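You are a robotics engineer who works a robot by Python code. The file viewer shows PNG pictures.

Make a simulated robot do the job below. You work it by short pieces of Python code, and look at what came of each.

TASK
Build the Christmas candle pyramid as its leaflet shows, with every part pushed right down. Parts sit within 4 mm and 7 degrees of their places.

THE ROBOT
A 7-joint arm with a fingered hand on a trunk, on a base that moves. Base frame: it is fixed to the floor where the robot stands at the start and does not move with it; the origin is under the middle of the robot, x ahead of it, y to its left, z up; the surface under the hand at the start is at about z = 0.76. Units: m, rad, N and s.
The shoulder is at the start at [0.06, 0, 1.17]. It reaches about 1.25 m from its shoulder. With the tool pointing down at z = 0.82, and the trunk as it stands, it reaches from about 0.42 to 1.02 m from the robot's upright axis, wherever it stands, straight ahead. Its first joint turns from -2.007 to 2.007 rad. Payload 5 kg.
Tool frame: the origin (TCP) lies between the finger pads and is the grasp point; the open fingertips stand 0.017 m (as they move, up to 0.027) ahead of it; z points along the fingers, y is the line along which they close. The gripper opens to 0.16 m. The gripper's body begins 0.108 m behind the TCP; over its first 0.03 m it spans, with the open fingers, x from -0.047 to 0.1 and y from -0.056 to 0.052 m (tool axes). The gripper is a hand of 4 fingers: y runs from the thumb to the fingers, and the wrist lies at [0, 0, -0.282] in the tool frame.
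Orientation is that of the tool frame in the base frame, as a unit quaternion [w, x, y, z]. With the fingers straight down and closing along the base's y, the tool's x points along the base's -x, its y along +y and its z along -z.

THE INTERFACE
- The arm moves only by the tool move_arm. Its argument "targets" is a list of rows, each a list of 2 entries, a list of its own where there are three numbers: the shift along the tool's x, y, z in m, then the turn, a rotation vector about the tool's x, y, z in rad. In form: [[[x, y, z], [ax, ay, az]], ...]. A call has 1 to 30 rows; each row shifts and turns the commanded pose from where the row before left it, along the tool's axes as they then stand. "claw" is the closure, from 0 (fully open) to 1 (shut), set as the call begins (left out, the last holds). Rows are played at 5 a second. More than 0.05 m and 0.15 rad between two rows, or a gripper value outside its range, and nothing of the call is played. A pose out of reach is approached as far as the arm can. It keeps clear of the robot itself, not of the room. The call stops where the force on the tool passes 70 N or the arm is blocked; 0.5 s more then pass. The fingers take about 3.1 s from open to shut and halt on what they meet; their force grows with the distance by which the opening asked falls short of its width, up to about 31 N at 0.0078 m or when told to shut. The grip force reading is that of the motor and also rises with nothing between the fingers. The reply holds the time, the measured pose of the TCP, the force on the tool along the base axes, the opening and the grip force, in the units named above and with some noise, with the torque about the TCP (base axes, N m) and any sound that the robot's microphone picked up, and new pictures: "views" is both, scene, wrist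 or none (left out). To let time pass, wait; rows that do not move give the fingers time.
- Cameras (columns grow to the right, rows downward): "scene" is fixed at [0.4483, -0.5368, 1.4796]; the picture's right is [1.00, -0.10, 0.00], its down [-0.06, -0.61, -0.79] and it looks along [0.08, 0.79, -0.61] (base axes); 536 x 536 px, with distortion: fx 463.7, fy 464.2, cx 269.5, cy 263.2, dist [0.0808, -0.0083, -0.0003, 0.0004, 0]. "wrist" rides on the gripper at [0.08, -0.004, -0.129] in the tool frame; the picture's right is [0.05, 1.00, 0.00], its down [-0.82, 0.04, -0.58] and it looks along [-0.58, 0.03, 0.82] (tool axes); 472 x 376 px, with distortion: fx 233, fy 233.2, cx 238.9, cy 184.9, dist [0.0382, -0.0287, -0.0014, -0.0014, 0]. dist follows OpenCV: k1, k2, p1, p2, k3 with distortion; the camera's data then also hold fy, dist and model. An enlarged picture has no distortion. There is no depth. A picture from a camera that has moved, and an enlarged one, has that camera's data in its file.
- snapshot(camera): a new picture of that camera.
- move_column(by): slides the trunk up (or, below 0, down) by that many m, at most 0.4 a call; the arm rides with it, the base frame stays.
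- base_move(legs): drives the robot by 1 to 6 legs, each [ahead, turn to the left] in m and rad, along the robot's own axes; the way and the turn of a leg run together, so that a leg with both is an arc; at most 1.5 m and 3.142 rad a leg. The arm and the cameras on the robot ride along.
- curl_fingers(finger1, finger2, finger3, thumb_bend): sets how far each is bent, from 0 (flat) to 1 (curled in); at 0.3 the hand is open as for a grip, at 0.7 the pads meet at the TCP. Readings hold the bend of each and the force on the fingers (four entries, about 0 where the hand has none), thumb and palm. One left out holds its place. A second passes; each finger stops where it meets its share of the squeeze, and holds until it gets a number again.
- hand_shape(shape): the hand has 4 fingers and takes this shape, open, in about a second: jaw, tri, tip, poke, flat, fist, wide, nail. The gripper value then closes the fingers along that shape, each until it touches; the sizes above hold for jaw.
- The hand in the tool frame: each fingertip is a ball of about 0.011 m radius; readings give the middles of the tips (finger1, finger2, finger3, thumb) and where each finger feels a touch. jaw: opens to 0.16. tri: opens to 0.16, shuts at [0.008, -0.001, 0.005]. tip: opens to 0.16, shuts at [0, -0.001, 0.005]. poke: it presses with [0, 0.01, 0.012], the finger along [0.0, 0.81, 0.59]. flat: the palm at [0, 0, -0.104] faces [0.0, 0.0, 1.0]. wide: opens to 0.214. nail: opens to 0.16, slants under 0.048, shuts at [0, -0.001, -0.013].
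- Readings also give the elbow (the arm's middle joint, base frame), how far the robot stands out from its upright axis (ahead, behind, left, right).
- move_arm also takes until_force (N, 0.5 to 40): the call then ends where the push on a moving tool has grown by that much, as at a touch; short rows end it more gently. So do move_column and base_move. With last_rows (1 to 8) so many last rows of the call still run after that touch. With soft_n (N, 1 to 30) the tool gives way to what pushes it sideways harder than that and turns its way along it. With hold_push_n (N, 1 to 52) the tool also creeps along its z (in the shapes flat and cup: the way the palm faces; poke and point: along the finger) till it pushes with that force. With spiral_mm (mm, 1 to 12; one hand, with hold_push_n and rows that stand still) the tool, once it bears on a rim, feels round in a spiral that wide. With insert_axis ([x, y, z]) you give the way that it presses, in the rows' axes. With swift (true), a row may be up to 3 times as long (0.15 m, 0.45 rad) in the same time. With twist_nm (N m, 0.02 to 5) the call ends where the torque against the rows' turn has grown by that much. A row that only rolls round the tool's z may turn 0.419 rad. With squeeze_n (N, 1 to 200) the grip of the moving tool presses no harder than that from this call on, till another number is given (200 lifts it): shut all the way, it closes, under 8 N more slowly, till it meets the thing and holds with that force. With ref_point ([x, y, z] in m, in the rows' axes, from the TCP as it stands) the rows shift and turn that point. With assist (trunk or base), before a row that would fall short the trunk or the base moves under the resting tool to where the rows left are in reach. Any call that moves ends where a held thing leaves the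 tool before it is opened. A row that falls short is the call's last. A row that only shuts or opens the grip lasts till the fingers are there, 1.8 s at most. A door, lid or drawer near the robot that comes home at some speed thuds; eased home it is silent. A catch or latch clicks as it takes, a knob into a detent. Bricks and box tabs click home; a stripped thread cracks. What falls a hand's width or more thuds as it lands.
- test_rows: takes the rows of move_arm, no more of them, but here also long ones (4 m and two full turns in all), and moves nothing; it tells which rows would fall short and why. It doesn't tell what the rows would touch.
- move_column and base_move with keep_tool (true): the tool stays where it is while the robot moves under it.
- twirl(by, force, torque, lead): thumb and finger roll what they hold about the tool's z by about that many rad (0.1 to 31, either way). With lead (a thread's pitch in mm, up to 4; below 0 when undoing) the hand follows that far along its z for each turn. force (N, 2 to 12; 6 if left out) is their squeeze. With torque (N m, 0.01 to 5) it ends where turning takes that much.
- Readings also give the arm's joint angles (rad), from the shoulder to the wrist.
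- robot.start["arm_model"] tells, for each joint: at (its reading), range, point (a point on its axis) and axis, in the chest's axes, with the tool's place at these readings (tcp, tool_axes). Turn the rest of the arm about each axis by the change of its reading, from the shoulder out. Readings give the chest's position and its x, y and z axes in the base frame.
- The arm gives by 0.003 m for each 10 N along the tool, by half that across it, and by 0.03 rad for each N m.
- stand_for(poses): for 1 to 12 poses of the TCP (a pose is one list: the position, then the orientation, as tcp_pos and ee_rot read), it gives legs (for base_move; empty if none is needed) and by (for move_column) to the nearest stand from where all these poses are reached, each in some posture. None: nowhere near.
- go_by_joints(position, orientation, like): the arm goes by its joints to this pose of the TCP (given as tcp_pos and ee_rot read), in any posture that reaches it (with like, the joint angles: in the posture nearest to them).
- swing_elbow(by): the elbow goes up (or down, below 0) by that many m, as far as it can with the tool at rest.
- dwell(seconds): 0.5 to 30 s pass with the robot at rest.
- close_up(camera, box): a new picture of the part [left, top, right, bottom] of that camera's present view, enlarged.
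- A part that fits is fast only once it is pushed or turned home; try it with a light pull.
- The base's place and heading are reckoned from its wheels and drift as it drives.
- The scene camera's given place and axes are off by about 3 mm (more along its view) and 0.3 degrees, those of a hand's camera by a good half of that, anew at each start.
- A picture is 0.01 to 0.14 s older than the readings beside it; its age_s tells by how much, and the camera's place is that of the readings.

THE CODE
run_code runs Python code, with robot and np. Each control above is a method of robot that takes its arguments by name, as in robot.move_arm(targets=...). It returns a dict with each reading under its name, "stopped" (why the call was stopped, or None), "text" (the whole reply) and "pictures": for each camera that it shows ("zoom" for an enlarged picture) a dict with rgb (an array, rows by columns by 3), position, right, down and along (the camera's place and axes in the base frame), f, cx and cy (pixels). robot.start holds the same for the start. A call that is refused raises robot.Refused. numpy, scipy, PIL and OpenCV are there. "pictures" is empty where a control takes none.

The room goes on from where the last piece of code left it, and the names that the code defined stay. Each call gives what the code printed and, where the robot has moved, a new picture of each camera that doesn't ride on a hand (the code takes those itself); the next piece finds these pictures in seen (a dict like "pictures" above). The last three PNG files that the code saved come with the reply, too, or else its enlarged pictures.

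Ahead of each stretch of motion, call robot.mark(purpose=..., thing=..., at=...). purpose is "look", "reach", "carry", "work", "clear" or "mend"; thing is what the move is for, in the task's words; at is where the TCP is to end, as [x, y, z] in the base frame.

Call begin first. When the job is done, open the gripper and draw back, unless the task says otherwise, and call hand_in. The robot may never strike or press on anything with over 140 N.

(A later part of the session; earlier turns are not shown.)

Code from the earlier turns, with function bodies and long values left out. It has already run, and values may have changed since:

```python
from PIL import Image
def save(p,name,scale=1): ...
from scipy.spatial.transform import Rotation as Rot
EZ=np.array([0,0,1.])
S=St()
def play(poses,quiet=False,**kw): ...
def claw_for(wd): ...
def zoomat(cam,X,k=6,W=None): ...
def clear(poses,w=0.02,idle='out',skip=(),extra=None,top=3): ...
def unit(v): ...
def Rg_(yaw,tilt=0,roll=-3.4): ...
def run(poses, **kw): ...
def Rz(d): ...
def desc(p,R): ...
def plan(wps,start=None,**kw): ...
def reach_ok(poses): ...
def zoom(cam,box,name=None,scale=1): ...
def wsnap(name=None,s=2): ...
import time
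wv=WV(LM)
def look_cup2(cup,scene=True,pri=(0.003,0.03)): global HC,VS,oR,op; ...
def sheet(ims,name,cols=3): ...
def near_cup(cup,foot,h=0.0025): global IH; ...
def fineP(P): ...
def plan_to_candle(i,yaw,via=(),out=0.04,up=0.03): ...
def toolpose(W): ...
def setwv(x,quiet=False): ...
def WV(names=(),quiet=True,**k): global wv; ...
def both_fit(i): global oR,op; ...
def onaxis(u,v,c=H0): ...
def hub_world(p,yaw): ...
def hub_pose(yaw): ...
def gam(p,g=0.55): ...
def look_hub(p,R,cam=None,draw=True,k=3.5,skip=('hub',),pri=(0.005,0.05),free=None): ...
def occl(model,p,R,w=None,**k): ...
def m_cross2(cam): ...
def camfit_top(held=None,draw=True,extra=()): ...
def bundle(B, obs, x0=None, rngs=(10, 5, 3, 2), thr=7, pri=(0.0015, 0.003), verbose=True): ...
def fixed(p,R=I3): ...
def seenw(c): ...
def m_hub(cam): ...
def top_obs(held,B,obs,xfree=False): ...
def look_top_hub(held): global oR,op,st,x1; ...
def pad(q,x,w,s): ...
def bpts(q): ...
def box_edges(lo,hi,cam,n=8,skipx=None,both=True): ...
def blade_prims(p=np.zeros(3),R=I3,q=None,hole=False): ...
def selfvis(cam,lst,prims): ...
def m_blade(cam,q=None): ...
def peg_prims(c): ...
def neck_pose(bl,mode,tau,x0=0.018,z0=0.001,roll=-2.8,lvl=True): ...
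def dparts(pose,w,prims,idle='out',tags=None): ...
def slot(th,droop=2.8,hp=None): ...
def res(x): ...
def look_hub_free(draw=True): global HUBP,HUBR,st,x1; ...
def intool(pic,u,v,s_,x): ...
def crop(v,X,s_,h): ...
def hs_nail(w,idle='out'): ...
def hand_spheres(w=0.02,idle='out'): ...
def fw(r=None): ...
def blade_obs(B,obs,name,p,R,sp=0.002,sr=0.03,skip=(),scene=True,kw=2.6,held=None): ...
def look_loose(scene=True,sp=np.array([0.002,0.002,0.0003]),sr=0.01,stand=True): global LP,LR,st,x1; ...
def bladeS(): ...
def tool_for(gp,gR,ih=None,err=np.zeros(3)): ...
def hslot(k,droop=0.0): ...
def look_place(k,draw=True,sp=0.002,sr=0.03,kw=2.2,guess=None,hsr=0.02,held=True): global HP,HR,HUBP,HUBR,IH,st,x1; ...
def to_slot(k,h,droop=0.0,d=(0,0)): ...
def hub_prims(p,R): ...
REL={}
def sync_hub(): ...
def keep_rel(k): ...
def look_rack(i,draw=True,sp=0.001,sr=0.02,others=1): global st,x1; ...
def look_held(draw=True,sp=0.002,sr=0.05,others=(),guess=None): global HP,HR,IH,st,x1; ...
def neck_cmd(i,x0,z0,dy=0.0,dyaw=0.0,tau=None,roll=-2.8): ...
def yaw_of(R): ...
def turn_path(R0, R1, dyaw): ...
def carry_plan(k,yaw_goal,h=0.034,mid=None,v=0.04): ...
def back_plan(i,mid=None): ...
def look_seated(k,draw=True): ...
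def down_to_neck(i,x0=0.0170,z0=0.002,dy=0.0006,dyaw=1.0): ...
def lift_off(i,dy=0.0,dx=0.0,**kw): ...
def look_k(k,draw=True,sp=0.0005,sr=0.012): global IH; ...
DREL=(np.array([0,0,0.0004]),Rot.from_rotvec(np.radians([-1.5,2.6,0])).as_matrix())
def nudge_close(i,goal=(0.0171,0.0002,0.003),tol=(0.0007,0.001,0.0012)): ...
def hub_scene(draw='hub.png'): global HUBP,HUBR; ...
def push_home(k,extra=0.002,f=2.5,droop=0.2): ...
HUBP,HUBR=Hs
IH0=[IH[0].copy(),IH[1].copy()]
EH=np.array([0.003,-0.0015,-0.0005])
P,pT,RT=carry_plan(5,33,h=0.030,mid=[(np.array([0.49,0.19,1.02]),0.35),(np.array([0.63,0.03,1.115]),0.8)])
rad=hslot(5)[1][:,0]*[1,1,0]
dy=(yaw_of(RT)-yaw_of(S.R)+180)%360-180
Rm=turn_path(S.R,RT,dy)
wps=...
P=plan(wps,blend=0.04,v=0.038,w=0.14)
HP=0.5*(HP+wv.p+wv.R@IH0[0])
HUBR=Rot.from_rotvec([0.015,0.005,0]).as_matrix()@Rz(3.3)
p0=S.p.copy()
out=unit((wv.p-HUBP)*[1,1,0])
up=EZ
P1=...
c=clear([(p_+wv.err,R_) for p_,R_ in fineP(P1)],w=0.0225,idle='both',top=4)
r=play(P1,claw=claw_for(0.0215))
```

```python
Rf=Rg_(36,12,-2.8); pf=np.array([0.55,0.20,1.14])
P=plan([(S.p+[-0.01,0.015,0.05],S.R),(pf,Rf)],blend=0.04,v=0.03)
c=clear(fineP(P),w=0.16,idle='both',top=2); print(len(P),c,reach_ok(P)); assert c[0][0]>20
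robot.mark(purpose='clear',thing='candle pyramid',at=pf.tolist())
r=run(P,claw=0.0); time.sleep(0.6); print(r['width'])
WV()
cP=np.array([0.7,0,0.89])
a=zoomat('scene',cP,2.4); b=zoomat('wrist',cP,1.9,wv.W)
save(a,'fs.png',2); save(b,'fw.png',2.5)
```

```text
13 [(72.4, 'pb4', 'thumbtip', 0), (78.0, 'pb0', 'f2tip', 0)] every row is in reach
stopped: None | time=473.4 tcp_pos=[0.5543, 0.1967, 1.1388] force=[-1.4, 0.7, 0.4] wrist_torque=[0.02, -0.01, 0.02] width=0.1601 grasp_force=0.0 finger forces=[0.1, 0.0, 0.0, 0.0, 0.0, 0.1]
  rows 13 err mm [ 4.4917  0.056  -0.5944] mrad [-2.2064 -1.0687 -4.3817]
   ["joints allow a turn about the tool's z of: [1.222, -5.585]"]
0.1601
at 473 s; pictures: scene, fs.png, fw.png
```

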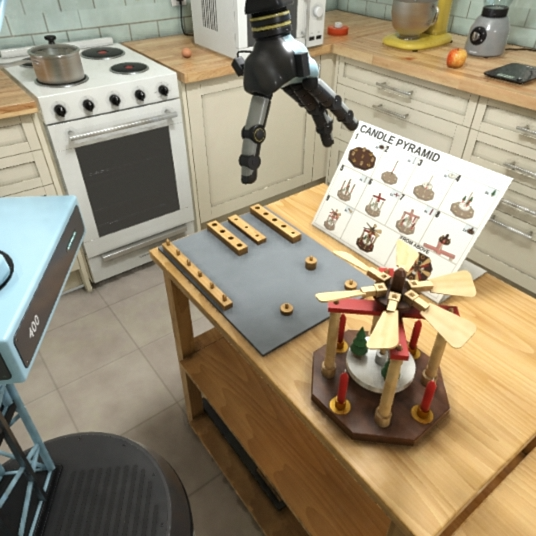

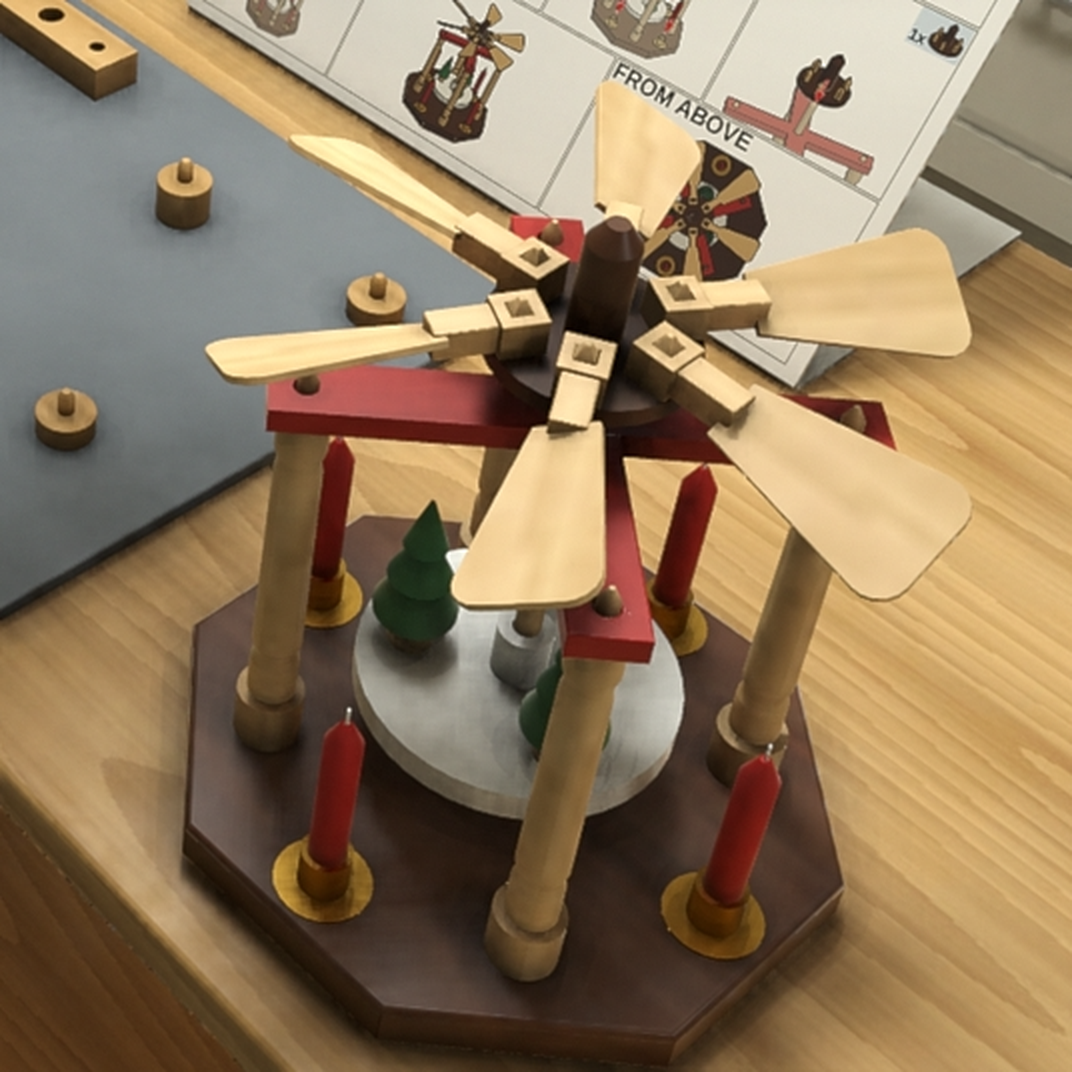

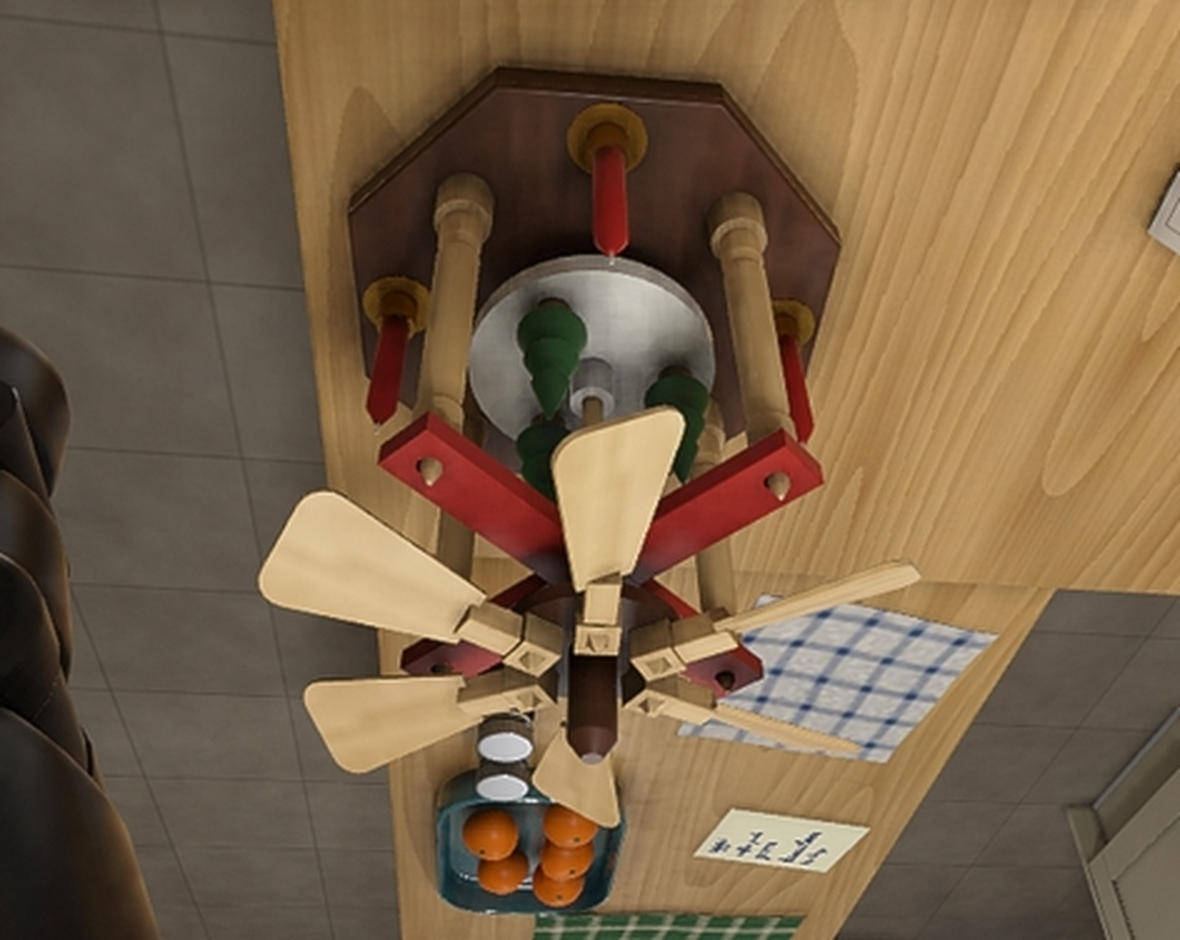

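```python
WV(); B={};obs=[]; sync_hub()
top_obs(None,B,obs,True); n0=len(obs)
B['hub']=dict(p=HUBP,R=HUBR,sp=0.001,sr=0.02); mm=occl(m_hub,HUBP,HUBR,m=0.0005,skip=('spindle','hub'))
obs+=[('scene',gam(zoomat('scene',HUBP+[0,0,0.01],6)),'hub',mm),('wrist',gam(zoomat('wrist',HUBP+[0,0,0.01],6,wv.W)),'hub',mm)]
for k in range(6):
    gp,gR=hslot(k); p_,R_=gp+gR@DREL[0],gR@DREL[1]; n='pb%d'%k; B[n]=dict(p=p_,R=R_,sp=0.0015,sr=0.03); mm=occl(m_blade,p_,R_,skip=(n,),m=0.0005)
    obs+=[('scene',gam(zoomat('scene',p_+R_@[0.04,0,0],4.5),0.8),n,mm),('wrist',gam(zoomat('wrist',p_+R_@[0.04,0,0],5,wv.W),0.8),n,mm)]
x1,st=bundle(B,obs,rngs=(8,5,3,2,2),verbose=False); setwv(x1); HUBP,HUBR=st['hub']
print('cross',desc(*st['cross'])); print('hub',desc(HUBP,HUBR))
for k in range(6):
    gp,gR=hslot(k); p_,R_=st['pb%d'%k]; print(k,'off mm',np.round(1000*gR.T@(p_-gp),1),'rot deg',np.round(np.degrees(Rot.from_matrix(gR.T@R_).as_rotvec()),1))
s1=robot.snapshot(camera='scene')['pictures']['scene']['rgb']; s0=robot.start['pictures']['scene']['rgb'] if 'pictures' in robot.start else robot.start['scene']['rgb']
im=Image.fromarray(np.hstack([np.asarray(s0),np.asarray(s1)]).astype(np.uint8)); im.resize((1876,938),Image.LANCZOS).save('cmp.png')
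save(zoomat('wrist',np.array([0.7,0,0.84]),3.2,wv.W),'fw.png',2.5)
save(zoom('scene',[305,110,520,325]),'leaf.png',2.2)
```

```text
true-cmd [ 3.7 -0.8  0.2] [-3.6 -2.8 -1.1] picture-reading [ 0.1  0.4 -0.5]
cross p=[0.7003 0.0003 0.9606] axis=[0. 0. 1.] yaw=78.9
hub p=[ 0.7002 -0.001   0.9936] axis=[ 0.0055 -0.0264  0.9996] yaw=3.5
0 off mm [ 0.1 -0.1  0.1] rot deg [-1.6  2.5 -0. ]
1 off mm [ 0.1 -0.3  0.2] rot deg [-1.6  2.5 -0.1]
2 off mm [0.2 0.1 0.2] rot deg [ 0.3  1.1 -0.2]
3 off mm [-0.  -0.3  0. ] rot deg [ 0.9  1.4 -0.5]
4 off mm [-0.2 -0.1  0.1] rot deg [-1.5  2.7 -0. ]
5 off mm [-0.2  0.1  0. ] rot deg [-1.3  2.6  0.1]
at 473 s; pictures: cmp.png, fw.png, leaf.png
```

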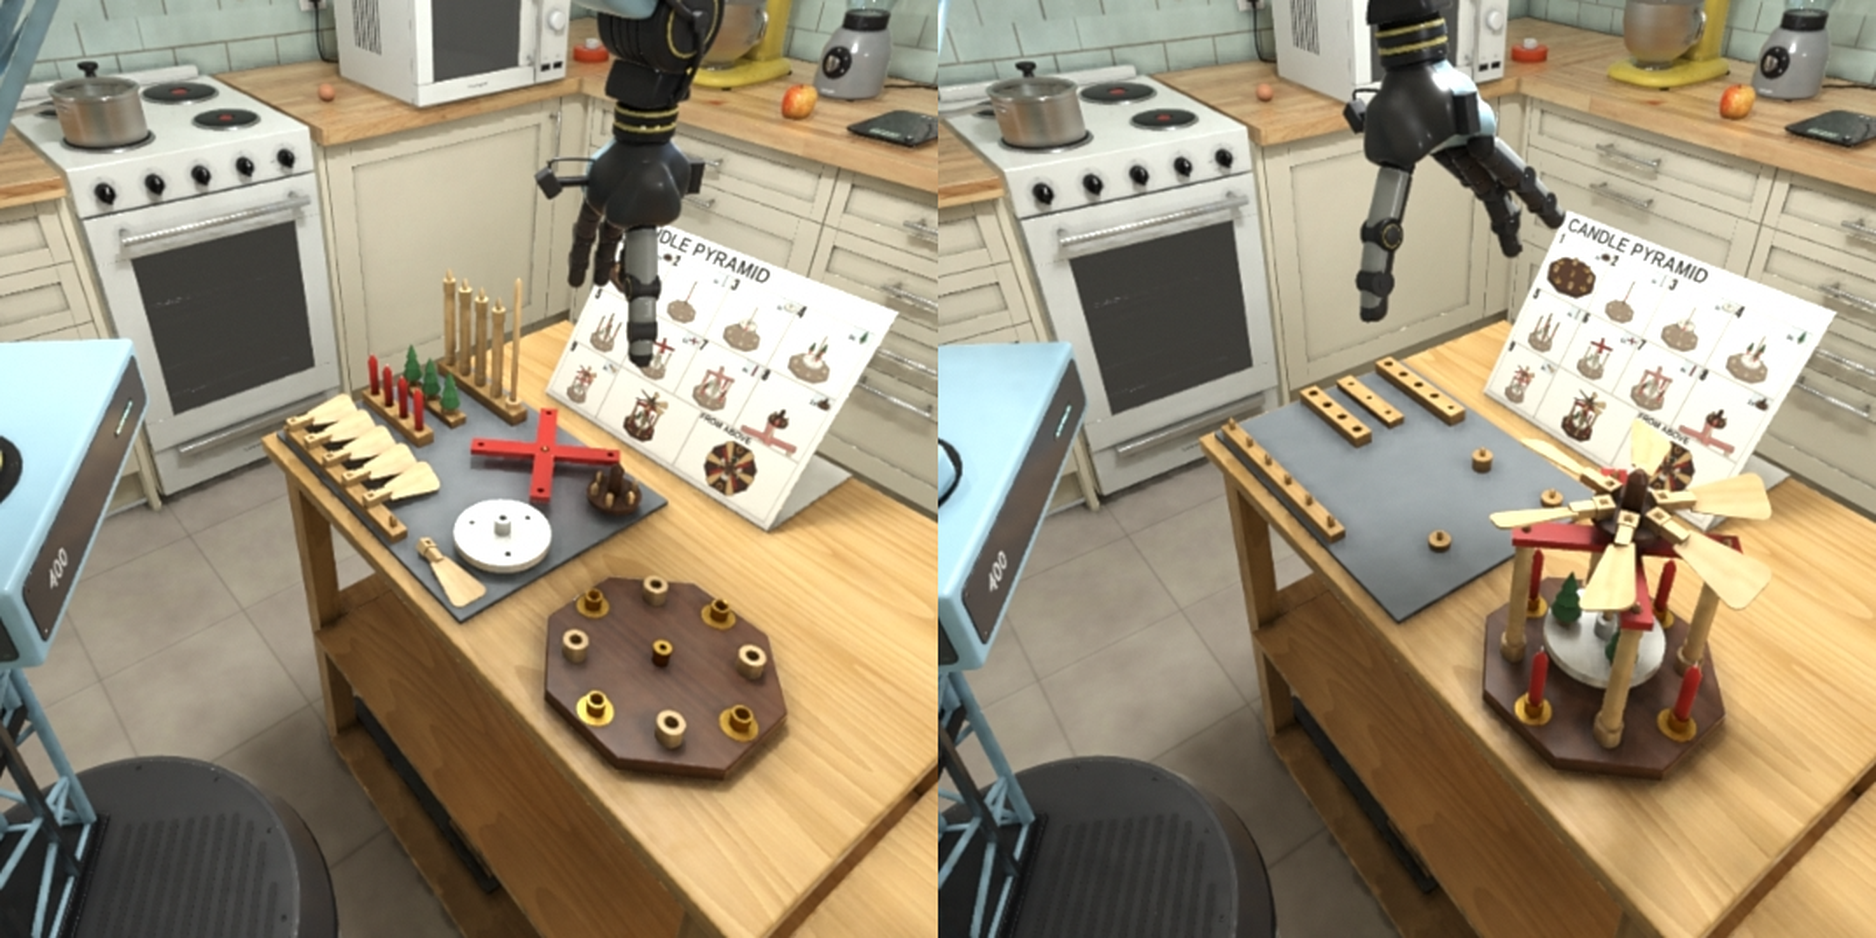

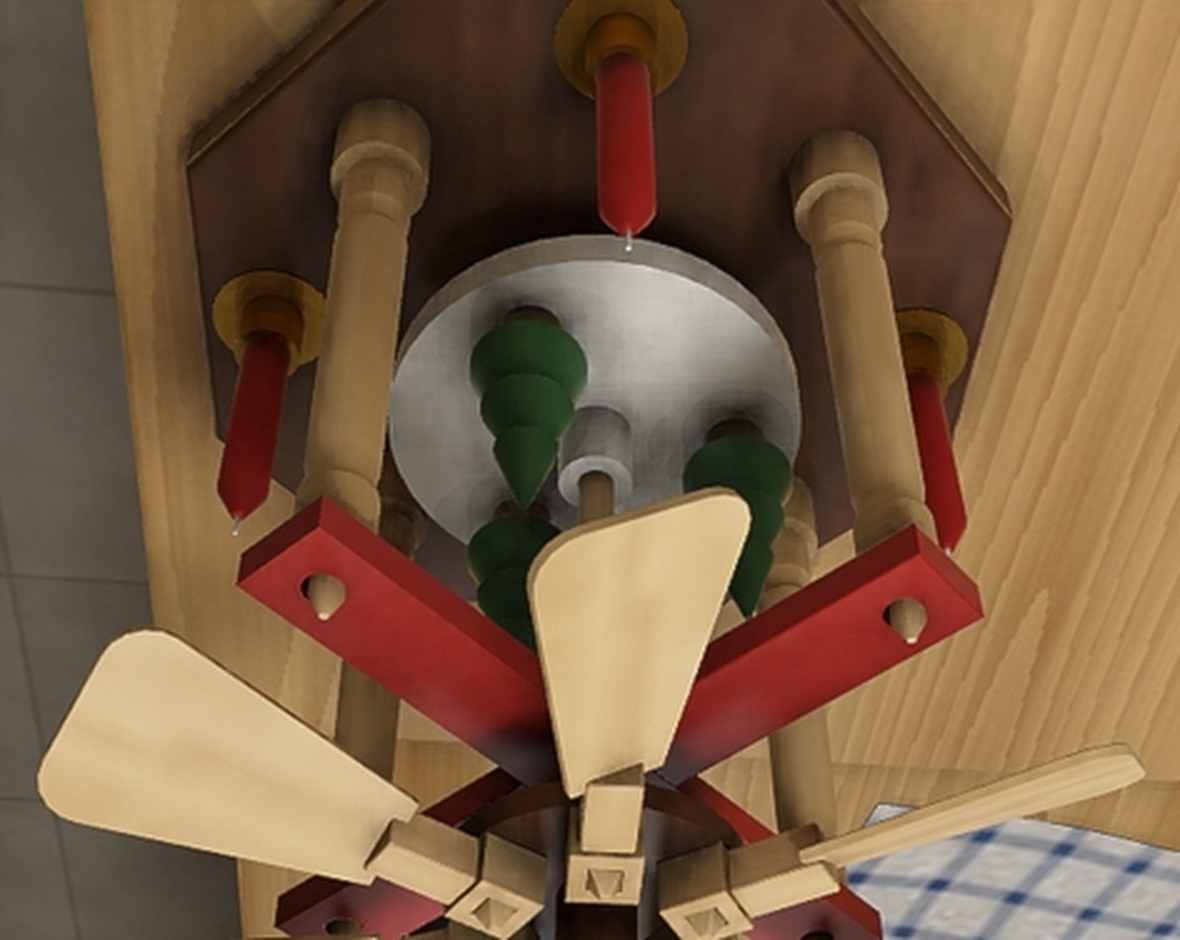

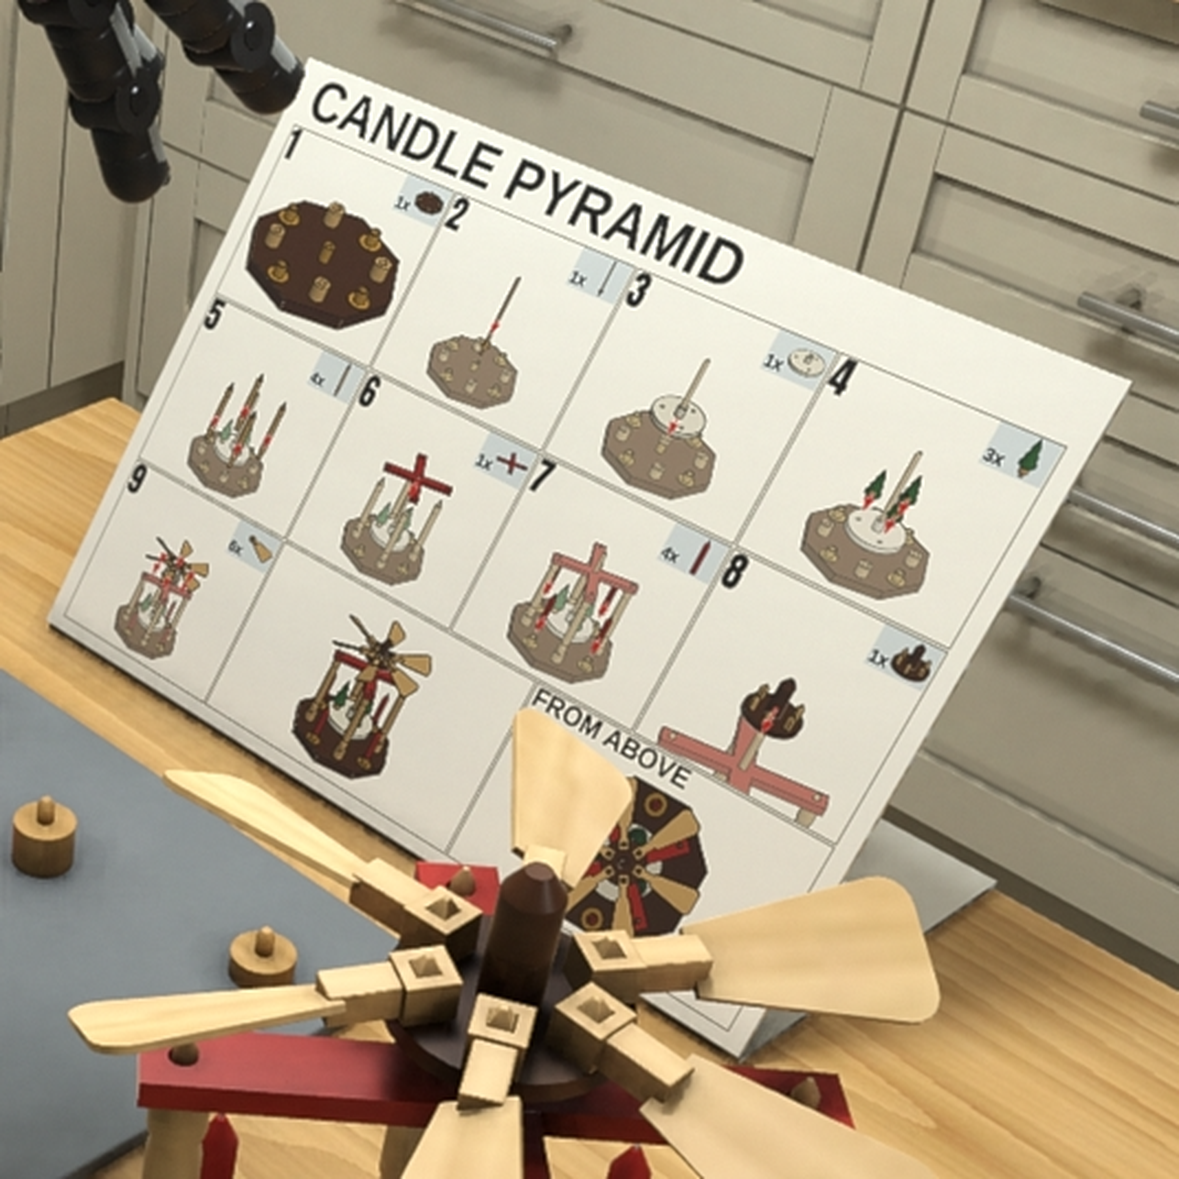

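Request:
hand_in()

```text
Handed in.
```

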